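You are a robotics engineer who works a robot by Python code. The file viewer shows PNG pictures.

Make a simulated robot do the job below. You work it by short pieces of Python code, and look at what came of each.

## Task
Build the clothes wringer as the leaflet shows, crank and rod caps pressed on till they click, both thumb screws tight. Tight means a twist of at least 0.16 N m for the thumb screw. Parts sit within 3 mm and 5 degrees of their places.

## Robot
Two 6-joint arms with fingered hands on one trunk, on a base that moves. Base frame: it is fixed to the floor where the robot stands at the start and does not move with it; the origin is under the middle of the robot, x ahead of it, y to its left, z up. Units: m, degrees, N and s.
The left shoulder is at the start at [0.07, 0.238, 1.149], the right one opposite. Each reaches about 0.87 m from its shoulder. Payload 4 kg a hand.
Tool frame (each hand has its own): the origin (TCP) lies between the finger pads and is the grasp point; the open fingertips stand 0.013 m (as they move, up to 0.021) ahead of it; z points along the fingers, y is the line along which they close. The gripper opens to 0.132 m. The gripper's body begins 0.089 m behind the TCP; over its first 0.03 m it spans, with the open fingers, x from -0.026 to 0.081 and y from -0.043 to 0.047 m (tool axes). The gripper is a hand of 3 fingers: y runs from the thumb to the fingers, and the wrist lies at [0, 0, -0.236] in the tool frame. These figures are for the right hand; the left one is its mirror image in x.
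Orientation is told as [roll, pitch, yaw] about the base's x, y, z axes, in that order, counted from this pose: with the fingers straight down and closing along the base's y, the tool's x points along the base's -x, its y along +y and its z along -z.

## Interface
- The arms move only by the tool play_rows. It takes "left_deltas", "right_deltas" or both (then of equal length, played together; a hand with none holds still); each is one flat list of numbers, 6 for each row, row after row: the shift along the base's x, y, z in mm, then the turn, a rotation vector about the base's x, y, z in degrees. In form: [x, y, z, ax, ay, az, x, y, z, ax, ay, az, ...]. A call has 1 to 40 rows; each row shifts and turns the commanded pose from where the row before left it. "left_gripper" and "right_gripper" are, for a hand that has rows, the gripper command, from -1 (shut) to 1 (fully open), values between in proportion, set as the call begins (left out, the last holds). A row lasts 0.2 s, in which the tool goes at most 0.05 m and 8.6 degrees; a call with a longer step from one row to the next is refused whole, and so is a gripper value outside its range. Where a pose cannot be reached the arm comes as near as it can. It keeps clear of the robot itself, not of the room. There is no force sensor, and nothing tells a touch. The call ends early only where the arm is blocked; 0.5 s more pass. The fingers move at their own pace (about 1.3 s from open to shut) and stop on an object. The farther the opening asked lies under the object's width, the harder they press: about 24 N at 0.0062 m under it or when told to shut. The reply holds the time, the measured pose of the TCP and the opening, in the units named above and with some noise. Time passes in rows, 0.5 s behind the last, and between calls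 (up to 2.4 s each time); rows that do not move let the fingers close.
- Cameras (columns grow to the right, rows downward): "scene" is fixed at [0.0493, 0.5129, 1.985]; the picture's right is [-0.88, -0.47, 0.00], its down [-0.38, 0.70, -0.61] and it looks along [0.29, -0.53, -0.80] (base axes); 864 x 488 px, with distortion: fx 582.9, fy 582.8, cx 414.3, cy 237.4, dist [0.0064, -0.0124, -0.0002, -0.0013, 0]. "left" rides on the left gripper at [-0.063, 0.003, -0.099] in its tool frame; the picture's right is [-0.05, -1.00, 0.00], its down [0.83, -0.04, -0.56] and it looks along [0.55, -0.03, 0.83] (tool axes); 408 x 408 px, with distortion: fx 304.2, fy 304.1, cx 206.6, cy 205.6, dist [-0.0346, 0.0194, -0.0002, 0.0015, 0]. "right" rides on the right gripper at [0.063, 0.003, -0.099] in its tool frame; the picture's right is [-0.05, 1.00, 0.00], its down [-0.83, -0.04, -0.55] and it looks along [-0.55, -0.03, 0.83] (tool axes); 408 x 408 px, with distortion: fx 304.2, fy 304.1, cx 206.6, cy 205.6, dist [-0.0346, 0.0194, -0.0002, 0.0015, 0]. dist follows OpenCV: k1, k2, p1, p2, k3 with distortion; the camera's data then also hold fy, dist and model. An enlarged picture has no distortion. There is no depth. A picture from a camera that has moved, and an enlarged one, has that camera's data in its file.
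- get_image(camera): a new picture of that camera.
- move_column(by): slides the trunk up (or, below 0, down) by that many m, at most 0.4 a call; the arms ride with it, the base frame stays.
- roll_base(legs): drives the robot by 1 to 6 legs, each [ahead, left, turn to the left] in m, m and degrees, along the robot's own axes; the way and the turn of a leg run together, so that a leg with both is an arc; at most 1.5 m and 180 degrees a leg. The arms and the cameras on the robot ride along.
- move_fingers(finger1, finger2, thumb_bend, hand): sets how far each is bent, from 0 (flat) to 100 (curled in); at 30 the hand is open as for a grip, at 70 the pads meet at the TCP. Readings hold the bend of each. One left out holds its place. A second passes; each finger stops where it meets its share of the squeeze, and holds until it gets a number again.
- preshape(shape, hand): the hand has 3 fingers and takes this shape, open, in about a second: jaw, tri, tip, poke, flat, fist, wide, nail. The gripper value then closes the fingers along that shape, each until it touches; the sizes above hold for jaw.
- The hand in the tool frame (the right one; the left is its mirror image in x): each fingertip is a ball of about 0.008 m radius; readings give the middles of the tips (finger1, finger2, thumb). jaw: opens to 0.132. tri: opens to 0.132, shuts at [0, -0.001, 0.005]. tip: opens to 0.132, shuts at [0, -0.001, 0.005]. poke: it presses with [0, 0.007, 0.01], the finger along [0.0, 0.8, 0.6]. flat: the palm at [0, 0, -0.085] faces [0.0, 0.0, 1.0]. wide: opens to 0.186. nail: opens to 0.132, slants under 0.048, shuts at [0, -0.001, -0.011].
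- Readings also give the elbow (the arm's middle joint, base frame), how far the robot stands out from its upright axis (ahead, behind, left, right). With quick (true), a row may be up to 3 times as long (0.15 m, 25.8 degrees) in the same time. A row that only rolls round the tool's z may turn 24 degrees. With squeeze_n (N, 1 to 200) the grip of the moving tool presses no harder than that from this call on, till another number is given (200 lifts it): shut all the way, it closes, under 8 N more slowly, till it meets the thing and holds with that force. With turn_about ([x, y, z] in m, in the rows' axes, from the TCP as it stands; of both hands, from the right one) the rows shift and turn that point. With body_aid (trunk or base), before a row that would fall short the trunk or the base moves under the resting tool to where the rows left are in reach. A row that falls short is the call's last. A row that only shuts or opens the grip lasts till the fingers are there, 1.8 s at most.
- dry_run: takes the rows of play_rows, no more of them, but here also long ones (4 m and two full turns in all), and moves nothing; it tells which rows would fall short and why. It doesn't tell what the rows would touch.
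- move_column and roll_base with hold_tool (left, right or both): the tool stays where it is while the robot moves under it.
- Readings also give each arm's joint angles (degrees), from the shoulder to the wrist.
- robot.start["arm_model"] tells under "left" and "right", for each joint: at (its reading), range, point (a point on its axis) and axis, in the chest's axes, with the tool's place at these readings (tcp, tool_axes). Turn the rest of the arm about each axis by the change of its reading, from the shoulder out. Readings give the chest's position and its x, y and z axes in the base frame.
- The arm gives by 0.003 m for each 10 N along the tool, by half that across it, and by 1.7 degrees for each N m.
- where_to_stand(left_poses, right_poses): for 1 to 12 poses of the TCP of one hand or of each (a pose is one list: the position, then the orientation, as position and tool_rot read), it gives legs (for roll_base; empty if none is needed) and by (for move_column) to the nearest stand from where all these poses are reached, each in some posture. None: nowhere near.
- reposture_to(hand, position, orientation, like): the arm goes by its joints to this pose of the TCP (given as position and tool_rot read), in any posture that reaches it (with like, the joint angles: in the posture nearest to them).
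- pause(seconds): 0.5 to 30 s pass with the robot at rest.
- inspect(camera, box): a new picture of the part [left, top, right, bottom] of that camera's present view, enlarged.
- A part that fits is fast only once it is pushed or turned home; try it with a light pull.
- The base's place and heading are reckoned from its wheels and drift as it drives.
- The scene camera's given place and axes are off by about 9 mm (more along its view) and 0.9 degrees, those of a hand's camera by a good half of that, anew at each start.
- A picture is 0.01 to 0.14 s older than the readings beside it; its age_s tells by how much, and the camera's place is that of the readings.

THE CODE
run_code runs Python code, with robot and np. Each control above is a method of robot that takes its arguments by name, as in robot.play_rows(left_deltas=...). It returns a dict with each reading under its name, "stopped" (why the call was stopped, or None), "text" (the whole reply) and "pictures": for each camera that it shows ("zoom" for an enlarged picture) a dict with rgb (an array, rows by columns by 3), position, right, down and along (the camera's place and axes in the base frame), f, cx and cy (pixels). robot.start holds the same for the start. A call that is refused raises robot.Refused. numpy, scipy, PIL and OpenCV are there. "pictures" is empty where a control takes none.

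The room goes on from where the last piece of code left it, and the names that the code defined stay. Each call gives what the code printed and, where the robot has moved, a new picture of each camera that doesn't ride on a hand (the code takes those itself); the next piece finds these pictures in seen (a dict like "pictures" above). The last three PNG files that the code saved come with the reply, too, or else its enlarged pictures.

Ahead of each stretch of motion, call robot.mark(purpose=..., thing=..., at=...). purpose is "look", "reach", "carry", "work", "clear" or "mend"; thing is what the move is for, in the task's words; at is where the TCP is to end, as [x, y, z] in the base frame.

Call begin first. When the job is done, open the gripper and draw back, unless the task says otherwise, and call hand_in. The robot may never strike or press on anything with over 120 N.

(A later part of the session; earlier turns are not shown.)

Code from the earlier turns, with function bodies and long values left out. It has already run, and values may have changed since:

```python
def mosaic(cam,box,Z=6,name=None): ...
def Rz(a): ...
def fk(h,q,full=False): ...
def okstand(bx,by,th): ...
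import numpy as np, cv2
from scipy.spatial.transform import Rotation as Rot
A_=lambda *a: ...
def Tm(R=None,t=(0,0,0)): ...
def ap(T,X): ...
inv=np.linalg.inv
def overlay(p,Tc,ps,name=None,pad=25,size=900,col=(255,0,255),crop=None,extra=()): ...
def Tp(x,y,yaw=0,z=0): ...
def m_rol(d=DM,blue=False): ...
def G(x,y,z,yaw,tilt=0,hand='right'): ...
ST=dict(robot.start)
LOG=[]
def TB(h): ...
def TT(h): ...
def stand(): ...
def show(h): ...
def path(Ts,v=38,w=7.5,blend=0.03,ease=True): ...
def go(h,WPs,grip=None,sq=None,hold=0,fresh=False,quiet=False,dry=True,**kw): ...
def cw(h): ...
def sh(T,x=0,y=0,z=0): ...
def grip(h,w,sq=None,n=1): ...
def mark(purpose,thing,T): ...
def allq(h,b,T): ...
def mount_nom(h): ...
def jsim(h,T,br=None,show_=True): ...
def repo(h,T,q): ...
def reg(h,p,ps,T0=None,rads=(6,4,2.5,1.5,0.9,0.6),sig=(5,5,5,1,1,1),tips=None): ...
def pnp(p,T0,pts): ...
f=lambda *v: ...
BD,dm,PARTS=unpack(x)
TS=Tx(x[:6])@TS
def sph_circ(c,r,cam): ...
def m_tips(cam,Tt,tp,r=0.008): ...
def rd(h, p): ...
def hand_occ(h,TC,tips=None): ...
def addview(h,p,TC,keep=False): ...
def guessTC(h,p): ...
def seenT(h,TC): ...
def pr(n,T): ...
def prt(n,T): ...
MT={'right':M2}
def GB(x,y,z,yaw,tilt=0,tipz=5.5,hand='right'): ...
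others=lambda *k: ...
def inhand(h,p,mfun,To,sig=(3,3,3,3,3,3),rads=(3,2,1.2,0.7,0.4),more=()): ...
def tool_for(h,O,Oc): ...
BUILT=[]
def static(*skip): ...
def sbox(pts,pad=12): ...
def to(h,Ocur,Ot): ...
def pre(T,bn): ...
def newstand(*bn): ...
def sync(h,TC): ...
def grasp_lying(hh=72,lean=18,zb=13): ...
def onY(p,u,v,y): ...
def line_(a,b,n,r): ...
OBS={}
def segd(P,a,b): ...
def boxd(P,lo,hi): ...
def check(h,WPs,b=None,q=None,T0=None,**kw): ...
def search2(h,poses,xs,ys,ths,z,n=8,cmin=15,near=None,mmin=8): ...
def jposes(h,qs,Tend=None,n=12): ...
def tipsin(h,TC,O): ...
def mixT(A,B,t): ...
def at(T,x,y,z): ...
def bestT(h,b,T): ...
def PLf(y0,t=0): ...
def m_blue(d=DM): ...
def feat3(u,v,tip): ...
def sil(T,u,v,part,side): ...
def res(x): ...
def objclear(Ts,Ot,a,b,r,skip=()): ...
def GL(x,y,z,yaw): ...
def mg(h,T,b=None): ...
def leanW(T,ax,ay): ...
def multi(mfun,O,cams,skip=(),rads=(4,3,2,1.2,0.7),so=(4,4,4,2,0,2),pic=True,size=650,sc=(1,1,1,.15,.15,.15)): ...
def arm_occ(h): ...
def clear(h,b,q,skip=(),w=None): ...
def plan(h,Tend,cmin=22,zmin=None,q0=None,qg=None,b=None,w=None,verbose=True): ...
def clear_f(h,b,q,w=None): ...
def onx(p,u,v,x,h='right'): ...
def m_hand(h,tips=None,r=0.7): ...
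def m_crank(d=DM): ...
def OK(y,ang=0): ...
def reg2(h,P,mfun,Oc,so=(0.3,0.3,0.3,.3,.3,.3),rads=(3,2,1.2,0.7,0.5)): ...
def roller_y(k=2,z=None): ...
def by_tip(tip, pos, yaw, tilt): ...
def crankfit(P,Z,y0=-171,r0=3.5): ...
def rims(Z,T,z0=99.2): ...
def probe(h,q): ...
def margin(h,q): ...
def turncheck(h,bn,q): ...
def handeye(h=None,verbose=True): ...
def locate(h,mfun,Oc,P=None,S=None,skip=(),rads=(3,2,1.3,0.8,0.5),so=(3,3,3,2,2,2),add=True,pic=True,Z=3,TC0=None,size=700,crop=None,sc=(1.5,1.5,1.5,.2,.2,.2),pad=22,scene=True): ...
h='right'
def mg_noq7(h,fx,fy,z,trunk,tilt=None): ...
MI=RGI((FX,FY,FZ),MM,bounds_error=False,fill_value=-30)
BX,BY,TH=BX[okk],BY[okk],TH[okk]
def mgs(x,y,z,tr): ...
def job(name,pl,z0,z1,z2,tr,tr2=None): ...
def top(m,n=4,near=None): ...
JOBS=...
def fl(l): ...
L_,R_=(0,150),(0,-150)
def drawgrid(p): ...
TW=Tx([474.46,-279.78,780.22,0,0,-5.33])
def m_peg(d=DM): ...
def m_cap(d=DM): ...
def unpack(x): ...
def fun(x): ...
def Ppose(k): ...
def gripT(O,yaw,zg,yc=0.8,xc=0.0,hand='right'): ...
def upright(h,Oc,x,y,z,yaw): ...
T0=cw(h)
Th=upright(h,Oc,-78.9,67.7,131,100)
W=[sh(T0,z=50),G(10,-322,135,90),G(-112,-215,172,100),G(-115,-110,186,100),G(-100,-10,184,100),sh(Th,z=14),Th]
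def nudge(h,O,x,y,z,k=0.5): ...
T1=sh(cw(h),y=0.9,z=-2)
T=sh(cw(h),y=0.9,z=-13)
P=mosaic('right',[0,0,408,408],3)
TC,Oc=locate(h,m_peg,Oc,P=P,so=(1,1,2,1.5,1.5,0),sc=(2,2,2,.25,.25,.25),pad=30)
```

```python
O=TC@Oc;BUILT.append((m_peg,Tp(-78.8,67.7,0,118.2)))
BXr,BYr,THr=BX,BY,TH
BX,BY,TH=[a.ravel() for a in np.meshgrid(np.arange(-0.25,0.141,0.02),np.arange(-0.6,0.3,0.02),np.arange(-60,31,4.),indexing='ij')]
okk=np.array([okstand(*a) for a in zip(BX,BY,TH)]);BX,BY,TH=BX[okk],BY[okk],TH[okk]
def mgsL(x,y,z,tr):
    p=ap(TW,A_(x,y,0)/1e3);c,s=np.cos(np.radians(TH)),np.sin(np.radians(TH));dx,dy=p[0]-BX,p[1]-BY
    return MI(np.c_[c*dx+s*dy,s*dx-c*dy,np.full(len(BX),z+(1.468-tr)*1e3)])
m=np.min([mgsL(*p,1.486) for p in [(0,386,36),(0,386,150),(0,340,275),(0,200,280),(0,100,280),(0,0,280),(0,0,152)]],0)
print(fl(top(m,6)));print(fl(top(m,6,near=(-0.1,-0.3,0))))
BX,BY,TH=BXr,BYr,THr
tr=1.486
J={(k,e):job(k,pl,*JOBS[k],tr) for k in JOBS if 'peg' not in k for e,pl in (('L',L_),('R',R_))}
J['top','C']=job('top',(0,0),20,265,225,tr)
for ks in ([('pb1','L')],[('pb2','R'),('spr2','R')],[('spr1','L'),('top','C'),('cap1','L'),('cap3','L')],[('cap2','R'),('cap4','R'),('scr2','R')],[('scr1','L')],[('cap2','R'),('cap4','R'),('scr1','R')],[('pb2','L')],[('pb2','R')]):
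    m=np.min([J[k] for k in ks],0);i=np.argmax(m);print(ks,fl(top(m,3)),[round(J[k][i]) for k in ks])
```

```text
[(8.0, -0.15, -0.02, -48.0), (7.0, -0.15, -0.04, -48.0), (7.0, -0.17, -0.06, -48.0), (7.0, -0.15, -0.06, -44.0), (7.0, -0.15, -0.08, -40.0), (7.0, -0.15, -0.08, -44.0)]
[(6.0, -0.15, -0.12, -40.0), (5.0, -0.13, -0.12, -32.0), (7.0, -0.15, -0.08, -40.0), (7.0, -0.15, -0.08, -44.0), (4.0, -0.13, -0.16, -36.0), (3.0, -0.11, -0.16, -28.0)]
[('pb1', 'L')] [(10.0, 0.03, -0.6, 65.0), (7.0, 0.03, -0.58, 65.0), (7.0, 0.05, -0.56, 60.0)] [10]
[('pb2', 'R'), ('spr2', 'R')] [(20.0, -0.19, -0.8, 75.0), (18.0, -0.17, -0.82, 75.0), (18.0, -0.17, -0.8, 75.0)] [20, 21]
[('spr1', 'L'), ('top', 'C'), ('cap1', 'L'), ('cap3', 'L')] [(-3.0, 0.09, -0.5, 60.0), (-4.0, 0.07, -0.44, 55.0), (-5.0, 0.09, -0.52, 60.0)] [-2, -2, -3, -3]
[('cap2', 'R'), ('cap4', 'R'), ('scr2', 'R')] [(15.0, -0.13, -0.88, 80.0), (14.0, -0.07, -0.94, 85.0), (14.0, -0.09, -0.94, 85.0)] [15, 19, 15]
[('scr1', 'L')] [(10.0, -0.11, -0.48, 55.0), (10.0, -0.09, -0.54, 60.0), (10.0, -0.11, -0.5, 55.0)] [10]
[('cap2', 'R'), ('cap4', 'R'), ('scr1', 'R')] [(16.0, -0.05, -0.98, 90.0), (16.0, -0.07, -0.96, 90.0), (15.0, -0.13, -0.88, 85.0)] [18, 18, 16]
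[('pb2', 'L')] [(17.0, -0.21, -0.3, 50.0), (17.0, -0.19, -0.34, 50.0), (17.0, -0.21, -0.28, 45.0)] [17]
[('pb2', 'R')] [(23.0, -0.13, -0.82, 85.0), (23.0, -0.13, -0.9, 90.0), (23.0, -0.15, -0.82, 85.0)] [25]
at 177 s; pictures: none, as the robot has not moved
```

```python
def post(h,bn,dz=0):
    x,y,a=ST['robot x, y, heading'];return sh(inv(TW)@Tm(Rz(bn[2]),(bn[0],bn[1],0))@inv(Tm(Rz(a),(x,y,0)))@TB(h),z=dz)
ql=np.array(ST['left_joint angles'])
for bn in [(-0.1,-0.12,-28),(-0.13,-0.1,-34),(-0.15,-0.07,-42)]:
    bN=bn+(1.486,);Tn=post('left',bn);prt(str(bn),Tn)
    q1=check('left',[GL(0,386,100,-90),GL(0,386,36,-90)],b=bN,q=ql,T0=Tn)
    check('left',[GL(0,386,120,-90),leanW(GL(10,345,275,-90),0,-6),leanW(GL(10,200,284,-90),0,-6),leanW(GL(5,20,284,-90),0,-6),leanW(GL(0,0,250,-90),0,-6),GL(0,0,152,-90)],b=bN,q=q1,T0=GL(0,386,36,-90))
print([ (round(l['time'],1),np.round(l['left_position'],3).tolist(),l['left_tool_rot'],l['left_grip_width']) for l in LOG if 'left_position' in l and l['left_grip_width']<0.06 and abs(l['robot x, y, heading'][2]+28)<2][:14])
```

```text
(-0.1, -0.12, -28) [-11.13 387.47 175.27] [ -0.1    0.2  -89.76]
rows 5 min margin 31 at row 0 [4, 36, 0, 77, 36, -84, 15] max step 12 end q [18, 25, 0, 39, 27, -63, 1] clearance ((29, 'fingers', 'leaflet'), 4)
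rows 20 min margin -2 at row 16 [29, -14, 0, 71, -15, -96, 27] max step 12 end q [36, -11, 0, 44, -9, -81, 31] clearance ((20, 'fingers', 'board'), 19)
(-0.13, -0.1, -34) [-16.24 342.99 175.27] [ -0.1    0.2  -95.76]
rows 5 min margin 30 at row 4 [20, 29, 0, 32, 32, -60, 0] max step 14 end q [20, 29, 0, 32, 32, -60, 0] clearance ((29, 'fingers', 'leaflet'), 4)
rows 20 min margin 7 at row 16 [32, -7, 0, 67, -8, -95, 31] max step 13 end q [40, -4, 0, 38, -3, -78, 32] clearance ((20, 'fingers', 'board'), 19)
(-0.15, -0.07, -42) [-13.73 285.14 175.27] [  -0.1     0.2  -103.76]
rows 6 min margin 31 at row 5 [16, 34, 0, 33, 39, -58, 3] max step 14 end q [16, 34, 0, 33, 39, -58, 3] clearance ((29, 'fingers', 'leaflet'), 5)
rows 20 min margin 10 at row 12 [22, 19, 0, 89, 15, -105, 35] max step 13 end q [41, 3, 0, 37, 2, -78, 35] clearance ((20, 'fingers', 'board'), 19)
[(74.4, [0.427, 0.116, 0.811], [0.0, 0.1, -95.3], 0.0426), (75.8, [0.429, 0.117, 0.856], [0.0, 0.1, -95.3], 0.041), (83.8, [0.471, -0.277, 0.967], [0.2, 0.3, 84.9], 0.041), (85.0, [0.472, -0.28, 0.941], [0.5, -0.3, 84.9], 0.041), (86.3, [0.476, -0.279, 0.92], [0.5, -0.3, 84.9], 0.041), (87.7, [0.473, -0.281, 0.879], [0.2, -0.7, 84.5], 0.041)]
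at 177 s; pictures: none, as the robot has not moved
```

```python
T0=cw(h)
W=[sh(T0,z=40),G(-112,0,186,98),G(-122,-130,186,92),G(-115,-225,170,80),G(-70,-280,150,70)]
q1=check(h,W)
bn=(-0.14,-0.085,-38);turncheck(h,bn,q1);turncheck('left',bn,ql)
mark('clear','yellow peg',W[-1])
go(h,[sh(T0,z=2.5)],grip=44,hold=1,quiet=True)
go(h,W,v=42,blend=0.022)
OBS['pegs']=np.array([[-78.9,y,z,10] for z in (125,133,141) for y in (-67.5,67.5)],float)
O2=multi(m_peg,Tp(-78.8,67.7,0,118.2),['scene'],so=(1,1,0.3,2,2,0),rads=(1.5,1,0.7),pic=False)
S=mosaic('scene',[395,180,500,290],6);overlay(S,TS,static(),'o.png',size=900,crop=[0,0,630,660])
```

```text
rows 12 min margin 16 at row 3 [6, 16, 0, 93, 16, -99, -116] max step 13 end q [-47, 64, 0, 109, 50, -53, -68] clearance ((22, 'fingers', 'pegs'), 4)
turn clearance (85, 'back', 'rods')
turn clearance (73, 'cam', 'rods')
t 181.0 right W pos [ -70.6 -281.3  151.5] rot [-0.2  0.2 69.8] grip 44.5 bend [57.0, 57.0, 56.0] q [-48, 65, 0, 110, 49, -53, -66] trunk 1.486
   meas-cmd [-0.56 -1.33  1.47 -0.26 -0.12 -0.16]
fit n,med px: [(99, 0.32)]
obj [-0.27  0.23 -0.02  0.11 -0.01  0.  ] sd [0.28 0.37 0.29 0.93 0.78 0.  ] cams [0. 0. 0. 0. 0. 0.]
OBJECT [-79.07  67.93 118.18] [ 0.11 -0.01 -0.  ]
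at 181 s; pictures: scene, n.png, o.png
```

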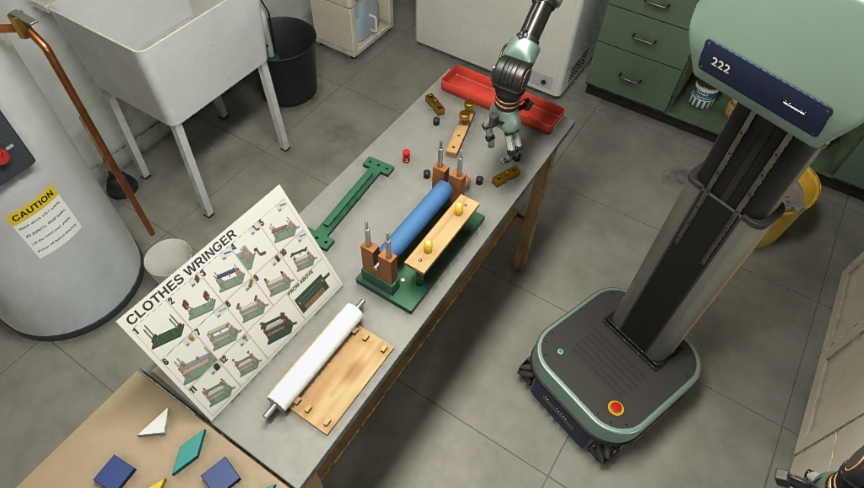

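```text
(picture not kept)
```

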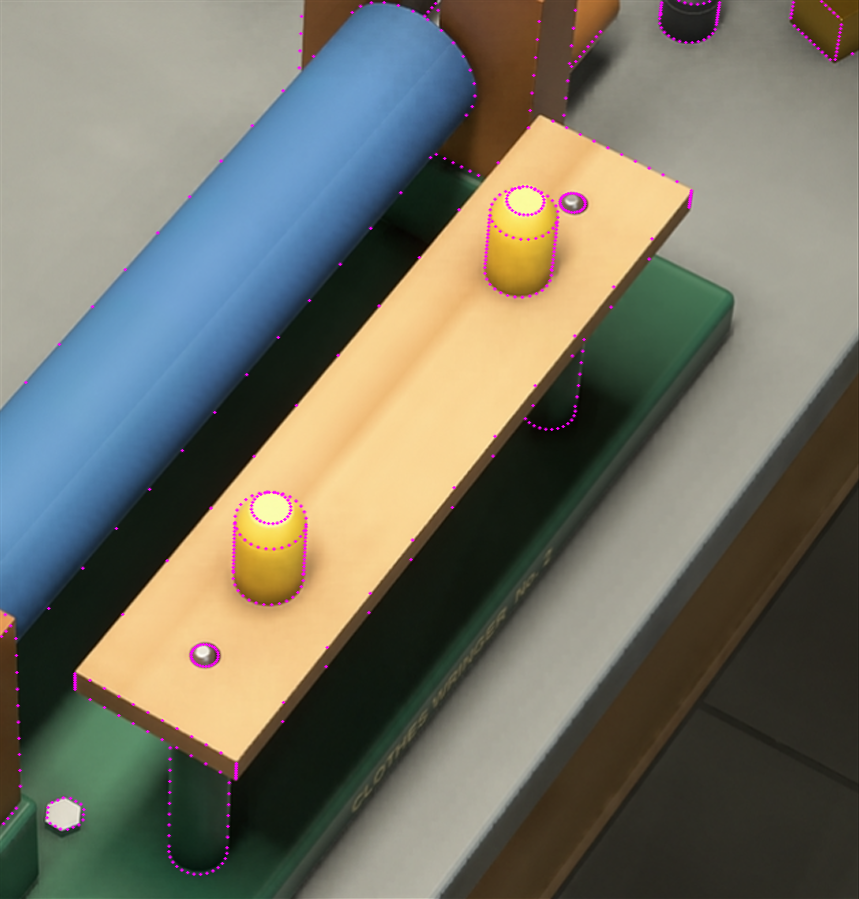

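```python
mark('reach','white roller',GL(0,386,31,-90))
newstand(*bn);robot.pause(seconds=0.5) if False else None
h='left';show(h)
P=mosaic(h,[0,0,408,408],3);TC=reg(h,P,static(),T0=guessTC(h,P),rads=(12,9,6,4,2.5,1.5,0.9,0.6),sig=(8,8,3,.3,.3,1));overlay(P,TC,static(),'o.png',size=900,crop=[0,0,1224,1224]);prt('seen',seenT(h,TC));prt('read',TT(h))
```

```text
base [-0.1456, -0.0865, -37.7]
t 186.0 left W pos [-13.1 313.2 176.5] rot [ -0.1   0.4 -99.7] grip 69.4 bend [49.0, 49.0, 49.0] q [3, 38, 0, 81, 38, -86, 18] trunk 1.486
fit n,med px: [(70, 0.18)]
reg [ 0.65  2.01  0.59  0.04  0.02 -0.31] sd [1.46 1.3  0.42 0.22 0.29 0.21]
seen [-13.16 315.87 177.43] [  0.06   0.34 -99.49]
read [-13.07 313.2  176.47] [ -0.1    0.4  -99.66]
at 186 s; pictures: scene, o.png
```

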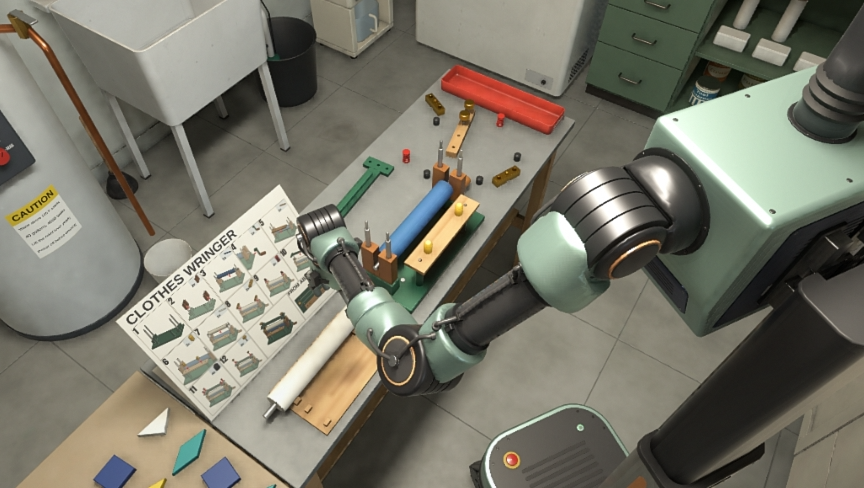

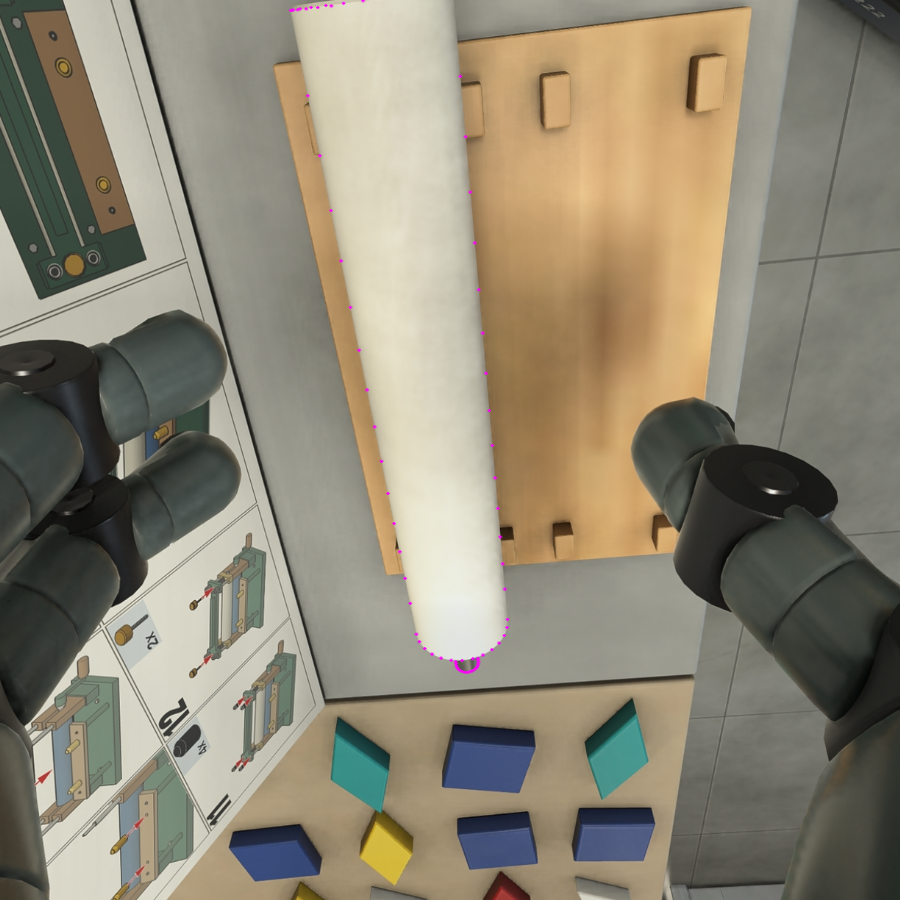

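```python
addview(h,P,TC);sync(h,TC)
Ow=Ppose('white');Tg=GL(0.8,386,31,-90)
W=[sh(Tg,z=62),Tg];check(h,W)
go(h,W,v=30,blend=0.015)
P=mosaic(h,[0,0,408,408],3)
TC,Oc=locate(h,m_rol,inv(guessTC(h,P))@Ow,P=P,skip=('white',),so=(.5,.5,.3,.1,0,.2),sc=(3,3,2,.25,.25,.4))
print(tipsin(h,TC,TC@Oc));pr('in tool',MT[h]@Oc)
```

```text
TW [ 473.17 -277.94  780.2    -5.5 ] res [0.0, -0.0, -0.37, -0.09, -0.02, -0.0]
rows 6 min margin 26 at row 5 [21, 31, 0, 28, 35, -57, 0] max step 14 end q [21, 31, 0, 28, 35, -57, 0] clearance ((25, 'fingers', 'leaflet'), 5)
t 188.1 left W pos [ -0.4 386.4  29.1] rot [  0.    0.  -90.1] grip 69.4 bend [49.0, 49.0, 49.0] q [21, 31, 0, 28, 35, -57, 0] trunk 1.486
   meas-cmd [-1.21  0.38 -1.9   0.    0.   -0.1 ]
fit n,med px: [(23, 0.28), (94, 0.3)]
cam [ 0.16 -0.    0.01  0.03  0.    0.01] sd [0.99 1.63 1.55 0.23 0.23 0.22] 
obj [ 0.17  0.   -0.14 -0.02  0.   -0.04] sd [0.06 0.49 0.18 0.09 0.   0.06]
OBJECT [ -0.64 386.05  31.29] [-0.04  0.   -0.05]
TW [ 473.23 -277.91  780.2    -5.5 ] res [-0.03, -0.08, 0.02, 0.0, -0.02, 0.0]
[[ 42.7 -11.   -7.4]
 [ 44.2  13.9  -6.7]
 [-43.4   2.1  -6.2]]
in tool [-1.33 -1.   -1.78] [179.94   0.04  89.85]
at 188 s; pictures: scene, o.png
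```

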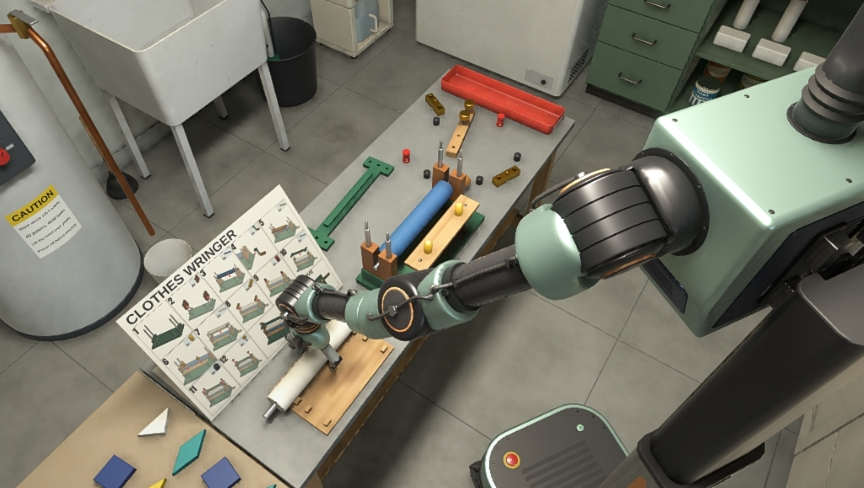

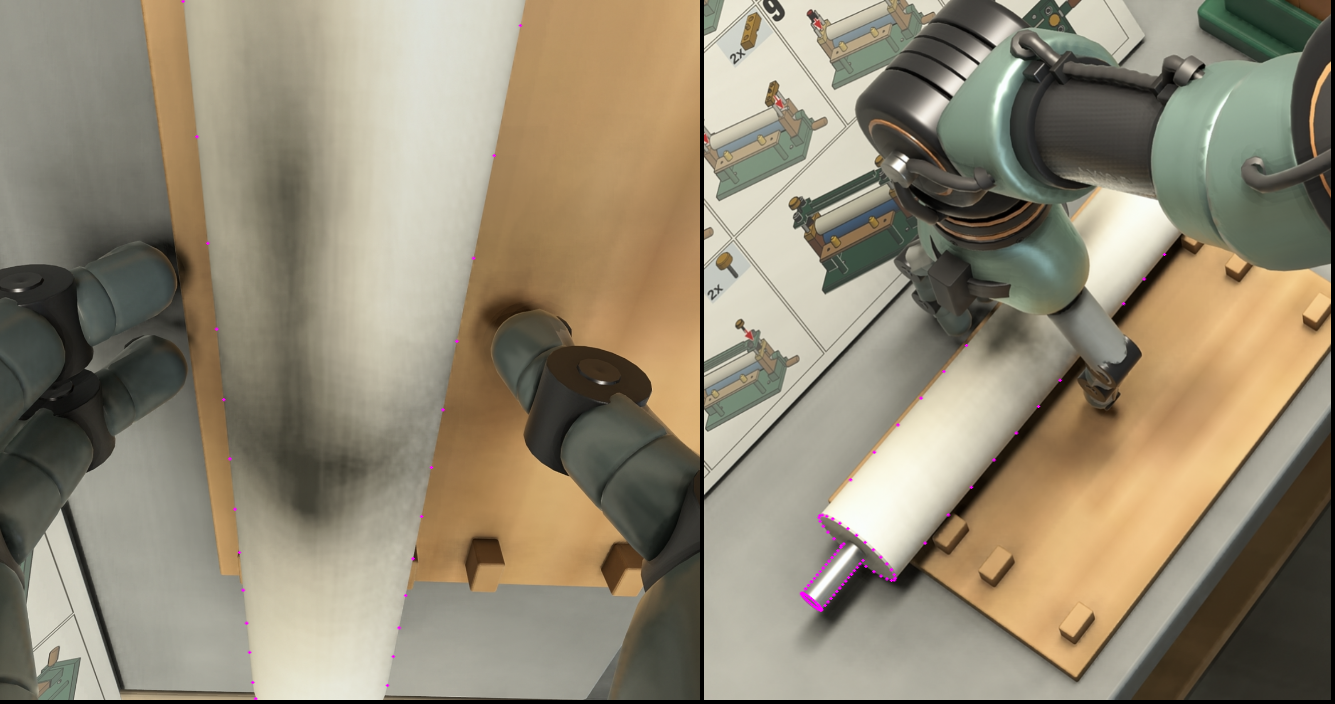

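```python
grip(h,0,25)
del PARTS['white']
mark('carry','white roller',GL(0,0,146,-90))
go(h,[sh(cw(h),z=45)],v=18)
P=mosaic(h,[0,0,408,408],3)
TC,Oc=locate(h,m_rol,Oc,P=P,so=(2,1,2,1.5,0,1.5),sc=(1,1,1,.15,.15,.15),add=False)
pr('in tool',MT[h]@Oc)
```

```text
t 190.7 left W pos [ -0.  385.8  28.7] rot [ -0.1   0.  -90. ] grip 40.4 bend [58.0, 58.0, 57.0] q [21, 31, 0, 27, 35, -57, -1] trunk 1.486
   tips [[-11.7, 28.4, 4.9], [12.6, 27.9, 4.8], [-0.2, -29.1, 3.8]]
t 192.6 left W pos [ -0.1 386.   74.5] rot [ -0.1   0.  -90. ] grip 40.4 bend [58.0, 58.0, 57.0] q [10, 35, 0, 51, 38, -68, 9] trunk 1.486
   meas-cmd [-0.77  0.02 -1.5  -0.    0.1   0.  ]
fit n,med px: [(23, 0.19), (92, 0.34)]
cam [-0.67  0.18 -0.15 -0.01 -0.06  0.05] sd [0.53 0.84 0.8  0.14 0.13 0.13] 
obj [ 0.15  0.1   0.22  0.78  0.   -0.07] sd [0.06 0.72 0.22 0.2  0.   0.06]
OBJECT [  0.36 386.04  77.28] [ 0.74  0.08 -0.1 ]
in tool [-1.23 -0.85 -2.  ] [-179.27    0.04   89.93]
at 193 s; pictures: scene, o.png
```

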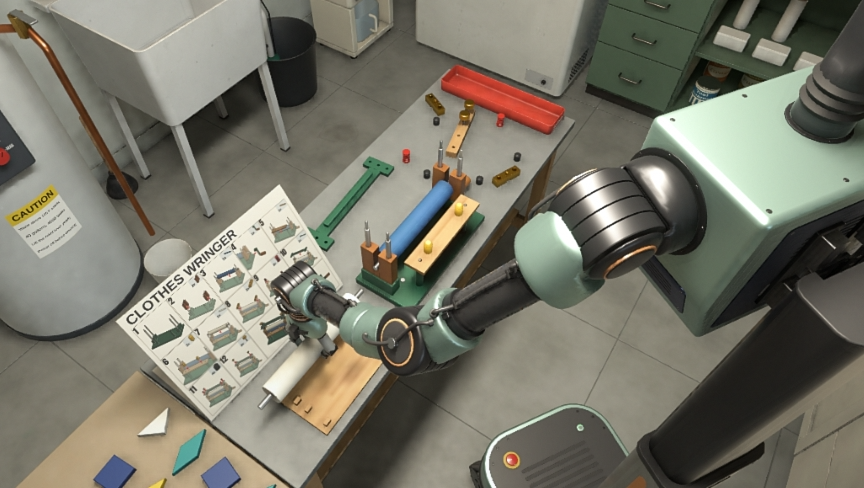

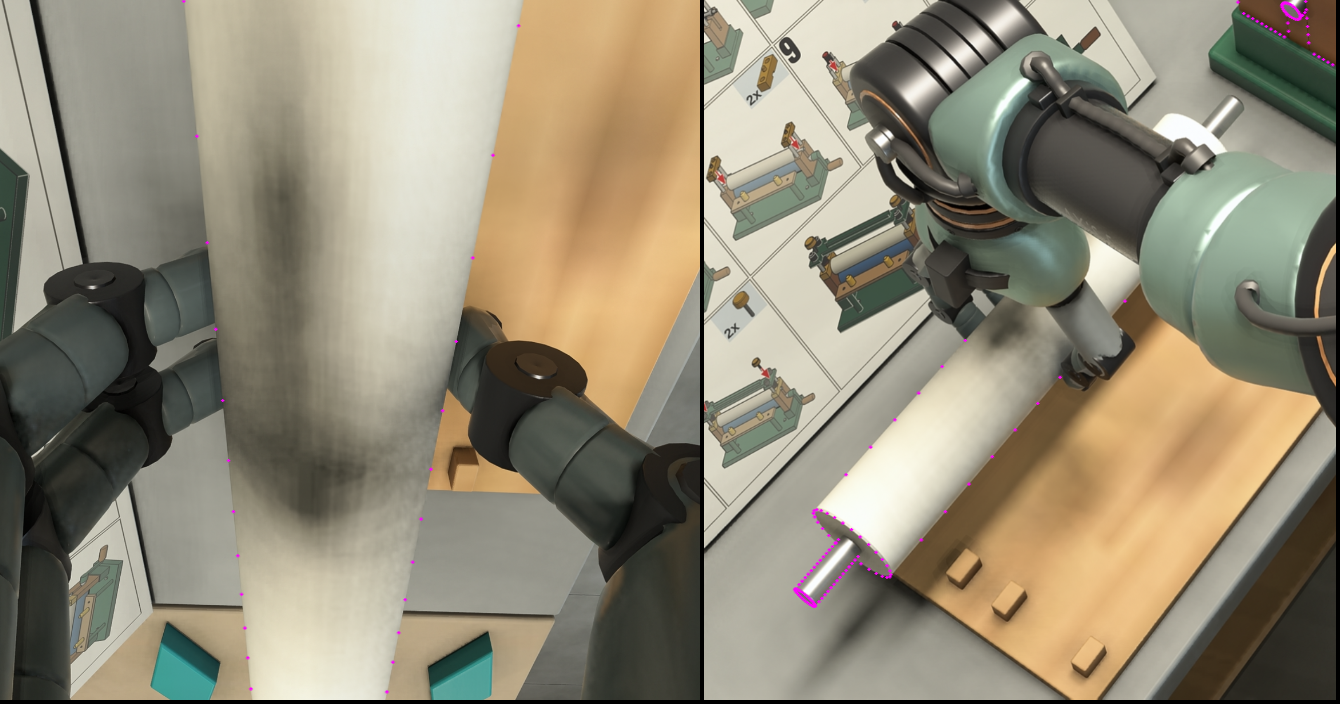

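```python
def lw(x,y,z,l=-6): return leanW(GL(x,y,z,-90),0,l)
Th=tool_for(h,Tp(0,0,0,250),Oc);prt('Th',Th)
W=[GL(2,380,190,-90),lw(8,352,280),lw(10,200,284),lw(5,15,284),leanW(sh(Th,z=8),0,-5),leanW(Th,0,-4)]
check(h,W,blend=0.022)
Ts=path([TB(h)]+[TW@T for T in W],blend=0.022);Ot=MT[h]@Oc
print(objclear(Ts,Ot,(0,-134.5+24,0),(0,134.5-24,0),30));print(objclear(Ts,Ot,(0,-161,0),(0,161,0),6.2))
```

```text
Th [  0.85   1.2  247.98] [ -0.03  -0.73 -90.07]
rows 17 min margin 9 at row 11 [21, 17, 0, 90, 13, -106, 31] max step 9 end q [33, -2, 0, 67, -3, -97, 33] clearance ((28, 'fingers', 'rods'), 11)
[(77, 'blkL'), (75, 'blkL'), (76, 'blkL'), (82, 'rods'), (71, 'rods'), (66, 'rods'), (44, 'rods'), (23, 'rods'), (18, 'rods'), (19, 'rods'), (20, 'rods'), (21, 'rods'), (22, 'rods'), (23, 'rods'), (24, 'rods'), (20, 'rods'), (15, 'rods')]
[(51, 'blkL'), (48, 'blkL'), (52, 'blkL'), (57, 'rods'), (47, 'rods'), (47, 'rods'), (41, 'rods'), (41, 'rods'), (42, 'rods'), (43, 'rods'), (44, 'rods'), (45, 'rods'), (45, 'rods'), (46, 'rods'), (47, 'rods'), (30, 'rods'), (20, 'rods')]
at 193 s; pictures: none, as the robot has not moved
```

```python
go(h,W,blend=0.022)
P=mosaic(h,[0,0,408,408],3)
TC,Oc=locate(h,m_rol,Oc,P=P,so=(.5,1,.5,.7,0,.4),sc=(3,3,2,.25,.25,.4))
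pr('in tool',MT[h]@Oc)
```

```text
t 197.1 left W pos [  1.5   0.4 245.6] rot [  4.2  -0.6 -90. ] grip 40.2 bend [58.0, 58.0, 57.0] q [33, -2, 0, 67, -4, -96, 33] trunk 1.485
   meas-cmd [ 0.69 -0.85 -2.39  0.12 -0.23  0.13]
fit n,med px: [(177, 0.37), (94, 0.57)]
cam [ 0.17  0.44  1.07 -0.04 -0.18  0.04] sd [0.25 0.67 0.17 0.13 0.05 0.05] 
obj [ 0.01 -1.06 -0.18  0.64  0.   -0.02] sd [0.06 0.43 0.2  0.17 0.   0.05]
OBJECT [  0.65  -0.45 247.09] [ 0.85 -4.29 -0.1 ]
TW [ 473.22 -278.25  780.22   -5.5 ] res [0.72, 0.06, 0.45, -0.09, 0.04, 0.1]
in tool [-2.32 -0.76 -1.69] [-178.62    0.07   89.98]
at 197 s; pictures: scene, o.png
```

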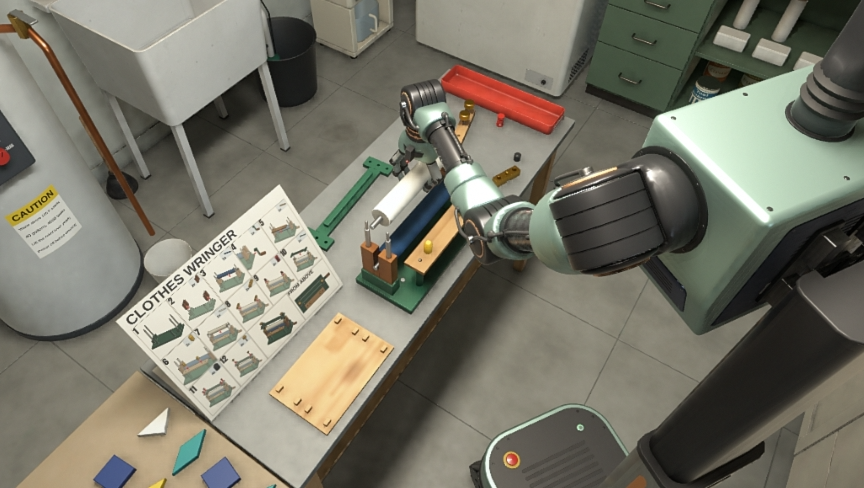

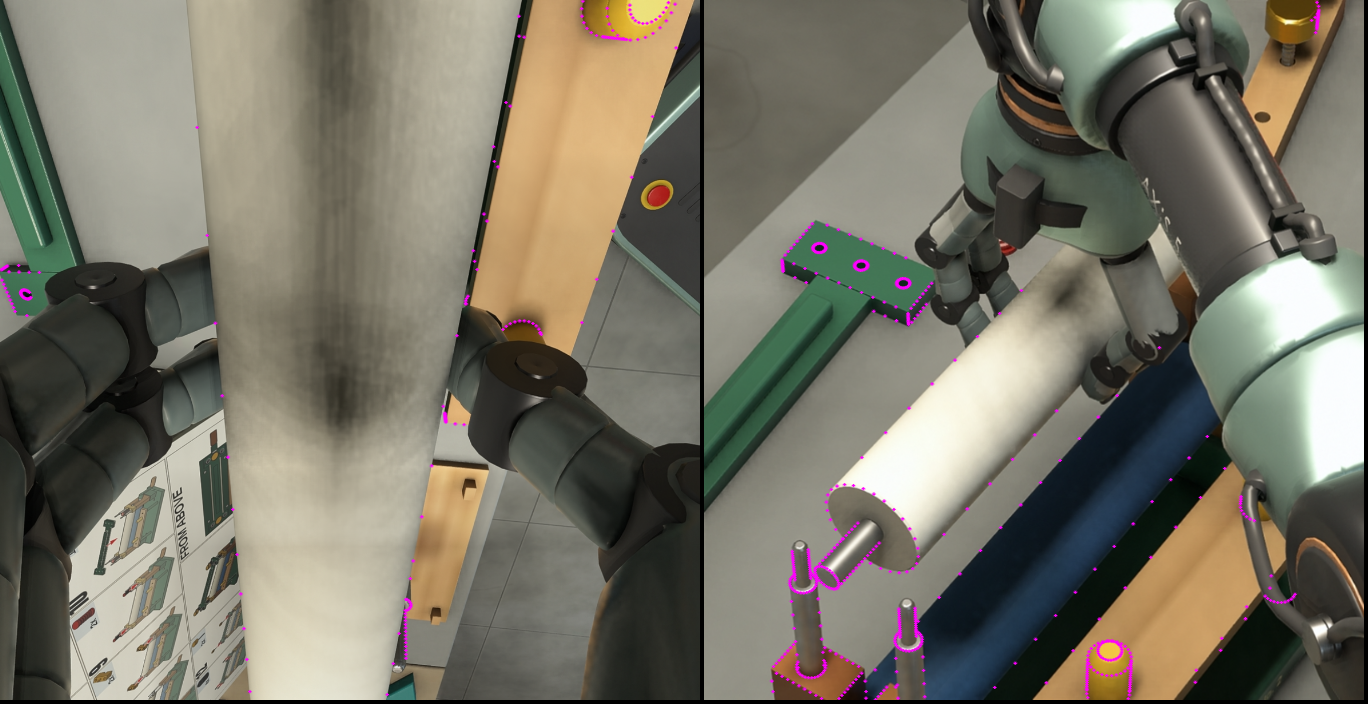

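```python
sync(h,TC)
Tq=tool_for(h,Tp(0,0,0,164),Oc);prt('Tq',Tq)
go(h,[tool_for(h,Tp(0,0,0,185),Oc),Tq],v=20,blend=0.005)
P=mosaic(h,[0,0,408,408],3)
TC,Oc=locate(h,m_rol,Oc,P=P,so=(.5,1,.5,.7,0,.4),sc=(2,2,2,.25,.25,.4))
pr('in tool',MT[h]@Oc)
```

```text
Tq [  0.76   2.28 162.25] [ -0.07  -1.38 -90.02]
t 198.9 left W pos [ -0.4   1.7 163.1] rot [ -0.5  -1.6 -89.9] grip 40.0 bend [58.0, 58.0, 58.0] q [38, 0, 0, 45, 1, -82, 32] trunk 1.485
   meas-cmd [-1.15 -0.56  0.83 -0.22  0.43  0.11]
fit n,med px: [(138, 0.26), (83, 0.33)]
cam [-0.07  1.64  0.49 -0.02 -0.04 -0.1 ] sd [0.38 0.56 0.18 0.14 0.11 0.06] 
obj [ 0.06  0.36 -0.05  0.06  0.   -0.04] sd [0.06 0.38 0.2  0.15 0.   0.05]
OBJECT [ -0.01   1.49 166.11] [-0.14  0.32  0.05]
TW [ 473.19 -278.63  780.21   -5.52] res [1.3, -0.0, -0.42, -0.07, 0.02, -0.05]
in tool [-1.96 -0.65 -1.74] [-178.55    0.08   90.01]
at 199 s; pictures: scene, o.png
```

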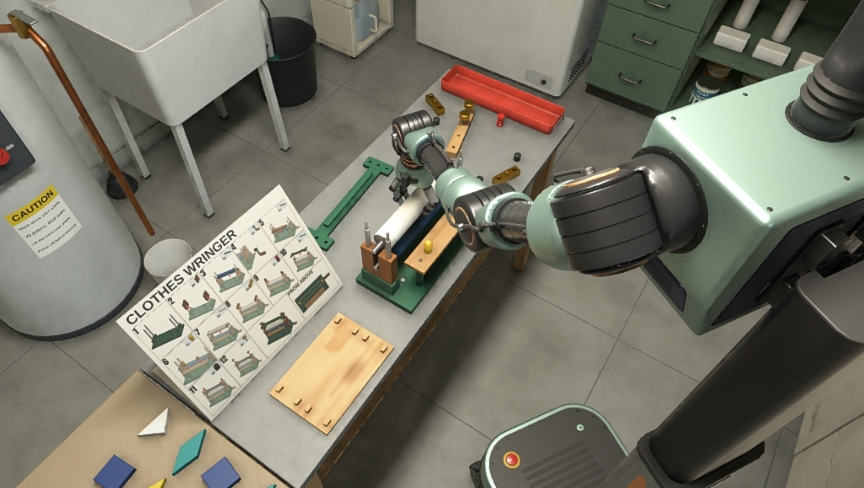

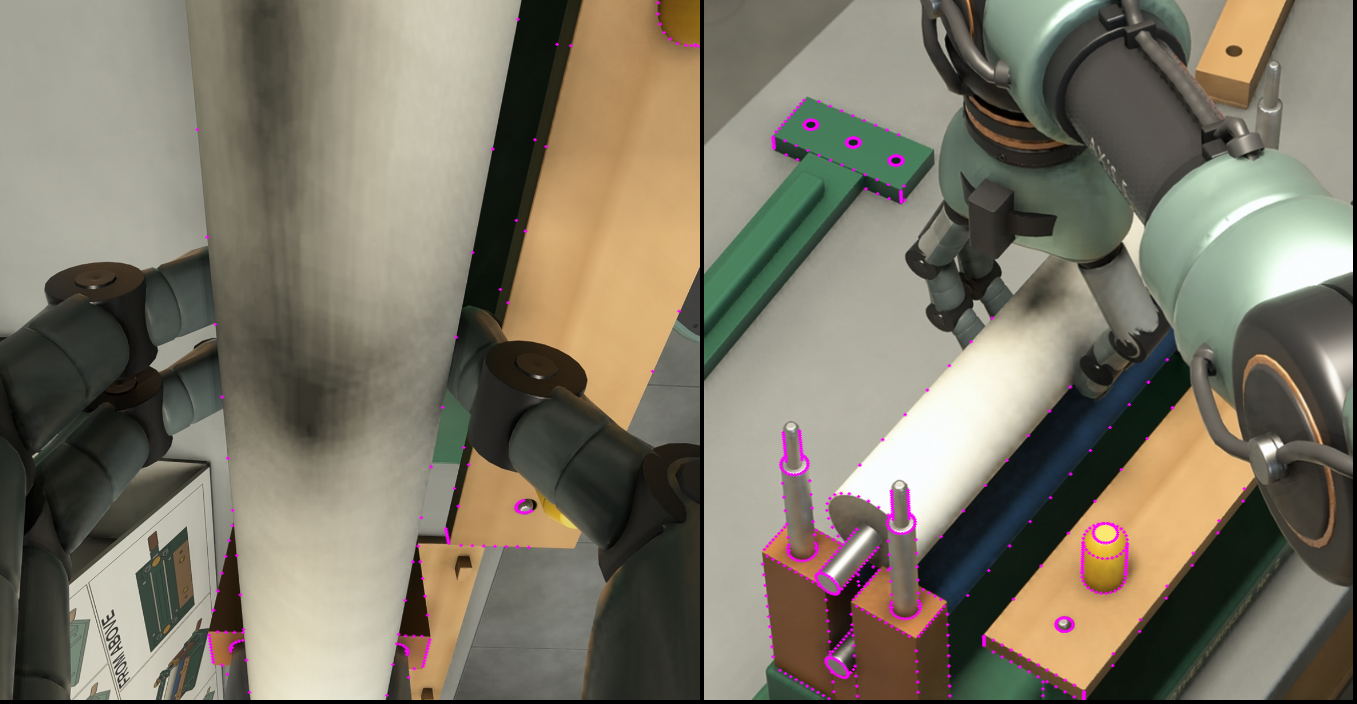

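```python
T1=sh(cw(h),y=-1.2,z=-6);T=sh(cw(h),y=-1.2,z=-19.5)
go(h,[T1,T],v=5,blend=0.001)
P=mosaic(h,[0,0,408,408],3)
TC,Oc=locate(h,m_rol,Oc,P=P,so=(.5,1,1,.7,0,.4),sc=(2,2,2,.25,.25,.4))
pr('in tool',MT[h]@Oc)
```

```text
t 200.3 left W pos [  0.5  -0.8 143.6] rot [ -0.4  -1.7 -89.9] grip 40.0 bend [58.0, 58.0, 58.0] q [40, 0, 0, 38, 1, -77, 32] trunk 1.485
   meas-cmd [-0.26 -2.29  0.83 -0.32  0.33  0.12]
fit n,med px: [(88, 0.31), (68, 0.38)]
cam [ 0.38  0.87  1.32 -0.16 -0.07 -0.04] sd [0.38 0.61 0.37 0.15 0.11 0.07] 
obj [ 0.16  0.04  0.61 -0.01  0.    0.05] sd [0.07 0.47 0.24 0.18 0.   0.06]
OBJECT [  0.21   0.51 147.02] [-0.05  0.25  0.03]
TW [ 473.29 -278.98  780.22   -5.5 ] res [1.33, -0.25, 0.36, -0.06, 0.14, 0.01]
in tool [-1.91 -0.46 -2.28] [-178.54    0.1    89.96]
at 200 s; pictures: scene, o.png
```

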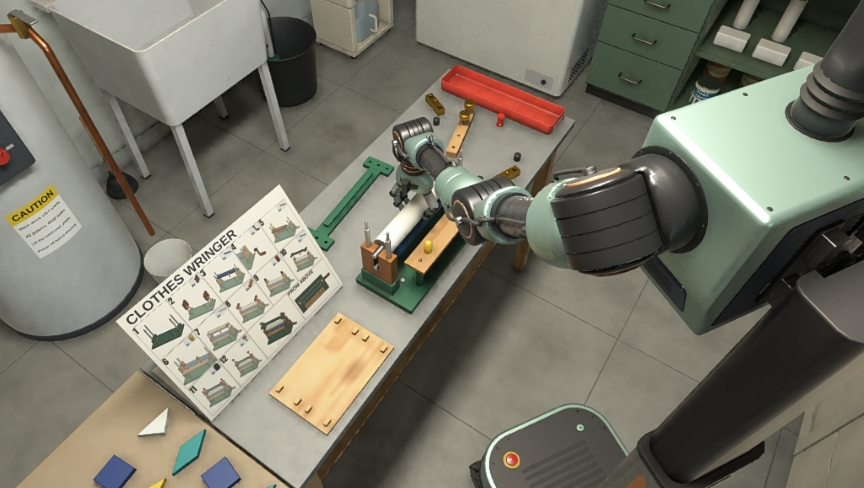

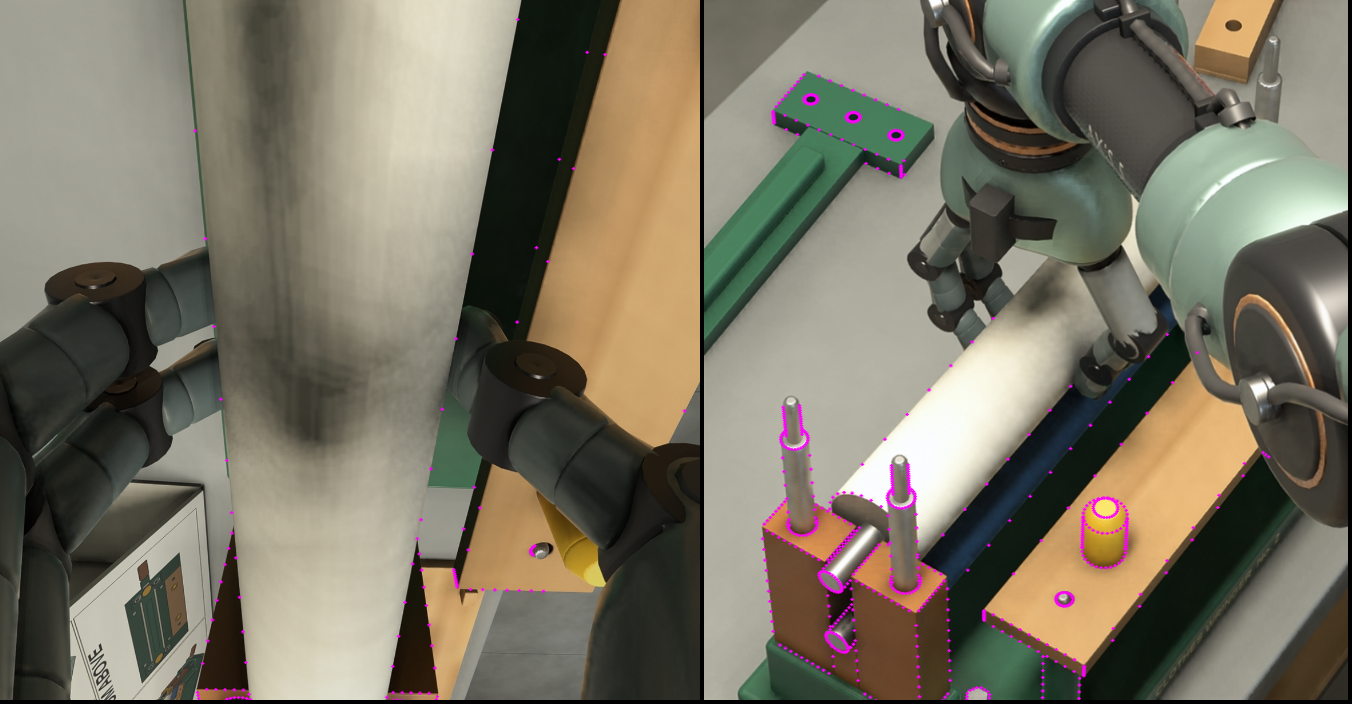

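```python
BUILT.append((m_rol,Tp(0.1,0.5,0,147)))
OBS['white']=np.array([[0,y,147,24] for y in np.linspace(-115,115,20)]+[[0,s*y,147,6.5] for s in (-1,1) for y in (140,150,160)],float)
T0=cw(h)
W=[GL(0,0,196,-90),GL(-70,45,215,-90),GL(-125,130,205,-90),GL(-150,210,195,-90)]
q1=check(h,W,blend=0.02)
def arcs(b0,b1,n=14):
    x,y,a=b0[:3];t=np.radians(b1[2]-a);d=Rz(a).T@A_(b1[0]-x,b1[1]-y,0)
    V=lambda t:np.eye(2) if abs(t)<1e-4 else np.array([[np.sin(t),np.cos(t)-1],[1-np.cos(t),np.sin(t)]])/t
    u=np.linalg.solve(V(t),d[:2]);out=[]
    for s in np.linspace(0,1,n): p=Rz(a)@np.r_[V(t*s)@u*s,0];out.append((x+p[0],y+p[1],a+np.degrees(t*s)))
    return out
def arccheck(h,bn,q,z=None):
    b=stand();z=z or b[3];A=arcs(b,bn)
    print('arc clearance',min(clear(h,a+(z,),q)[0] for a in A),'legs ok',all(okstand(*a) for a in A),'min x %.2f'%min(a[0] for a in A))
    print([np.round(ap(inv(TW)@Tm(Rz(a[2]),(a[0],a[1],z)),fk(h,q)[0])*1e3).astype(int).tolist() for a in A[::2]+A[-1:]])
bn=(0.03,-0.6,65)
arccheck(h,bn,q1);arccheck('right',bn,np.array(ST['right_joint angles']))
bN=bn+(1.486,)
for nm in ('pb1',):
    O=Ppose(nm);yw=PARTS[nm][3]
    for yaw in (yw,yw+180):
        print(nm,yaw,[(round(bestT('right',bN,T)[0]),None if bestT('right',bN,T)[1] is None else np.round(bestT('right',bN,T)[1]).astype(int).tolist()) for T in (gripT(O,yaw,21),gripT(O,yaw,80),G(0,150,265,yaw-yw),G(0,150,185,yaw-yw))])
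```

```text
rows 10 min margin 8 at row 3 [21, -1, 0, 80, -1, -101, 33] max step 14 end q [-10, 21, 0, 111, 21, -100, 40] clearance ((-4, 'fingers', 'white'), 0)
arc clearance (75, 'fingers', 'blkL') legs ok True min x -0.20
[[-150, 210, 195], [-222, 248, 195], [-301, 266, 195], [-382, 261, 195], [-458, 234, 195], [-525, 187, 195], [-576, 124, 195], [-594, 88, 195]]
arc clearance (92, 'fingers', 'crank') legs ok True min x -0.20
[[-690, -371, 151], [-583, -458, 151], [-456, -513, 151], [-319, -531, 151], [-182, -510, 151], [-56, -453, 151], [50, -364, 151], [93, -310, 151]]
pb1 -28.300235413900165 [(23, [-22, 47, 0, 38, 82, -43, -48]), (23, [-43, 58, 0, 61, 90, -39, -33]), (15, [42, -2, 0, 56, -2, -98, -18]), (16, [44, -2, 0, 38, -2, -82, -18])]
pb1 151.69976458609983 [(23, [-22, 47, 0, 38, 82, -43, 132]), (24, [-42, 58, 0, 60, 89, -39, 147]), (10, [42, -2, 0, 56, -2, -98, 162]), (10, [44, -2, 0, 38, -2, -82, 162])]
at 200 s; pictures: none, as the robot has not moved
```

```python
mark('clear','white roller',W[-1])
go(h,[sh(T0,z=0.8)],grip=66,hold=2,quiet=True)
go(h,W,v=40,blend=0.02)
O2=multi(m_rol,Tp(0.1,0.5,0,147),['scene'],so=(1,3,0.3,0.3,0,0.3),rads=(2,1.5,1,0.7),pic=False)
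h='right';O=Ppose('pb1');yw=PARTS['pb1'][3]
mark('reach','brass pressure block',gripT(O,yw,21))
newstand(*bn);show(h)
P=mosaic(h,[0,0,408,408],3);TC=reg(h,P,static(),T0=guessTC(h,P),rads=(12,9,6,4,2.5,1.5,0.9,0.6),sig=(8,8,3,.3,.3,1));overlay(P,TC,static(),'o.png',size=900,crop=[0,0,1224,1224]);prt('seen',seenT(h,TC));prt('read',TT(h))
```

```text
t 204.8 left W pos [-152.   210.   194.4] rot [ -0.3  -0.2 -89.8] grip 65.2 bend [50.0, 50.0, 50.0] q [-10, 21, 0, 111, 21, -100, 40] trunk 1.486
   meas-cmd [-2.02 -0.02 -0.62 -0.2   0.3   0.2 ]
fit n,med px: [(96, 0.3)]
obj [ 0.04  0.2  -0.01 -0.01  0.   -0.04] sd [0.2  0.29 0.3  0.11 0.   0.07] cams [0. 0. 0. 0. 0. 0.]
OBJECT [  0.14   0.7  146.99] [-0.01 -0.   -0.04]
base [0.0313, -0.5971, 65.4]
t 209.4 right W pos [  95.1 -299.5  150. ] rot [-0.2  0.2 70.4] grip 44.5 bend [57.0, 57.0, 56.0] q [-48, 65, 0, 110, 49, -54, -67] trunk 1.486
fit n,med px: [(552, 0.32)]
reg [-1.48 -2.67 -2.23  0.04 -0.14  0.37] sd [0.38 0.19 0.12 0.03 0.07 0.03]
seen [  95.68 -303.58  150.49] [-0.07  0.18 70.01]
read [  95.07 -299.48  149.98] [-0.2  0.2 70.4]
at 209 s; pictures: scene, n.png, o.png
```

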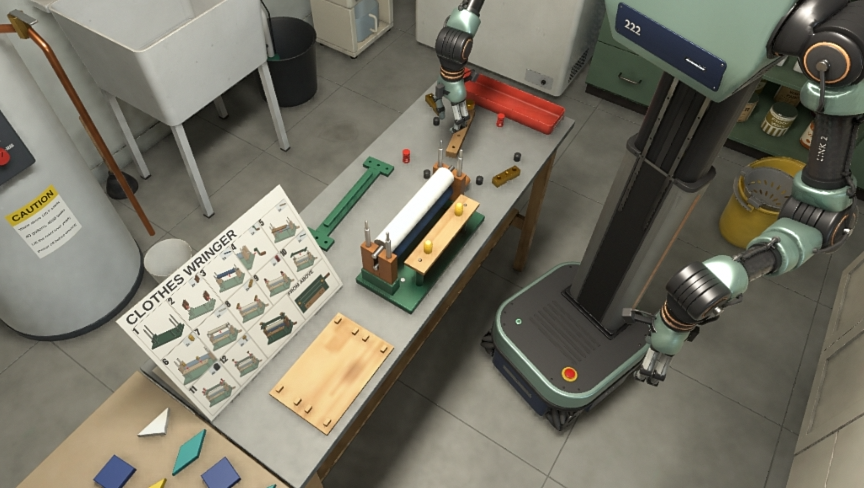

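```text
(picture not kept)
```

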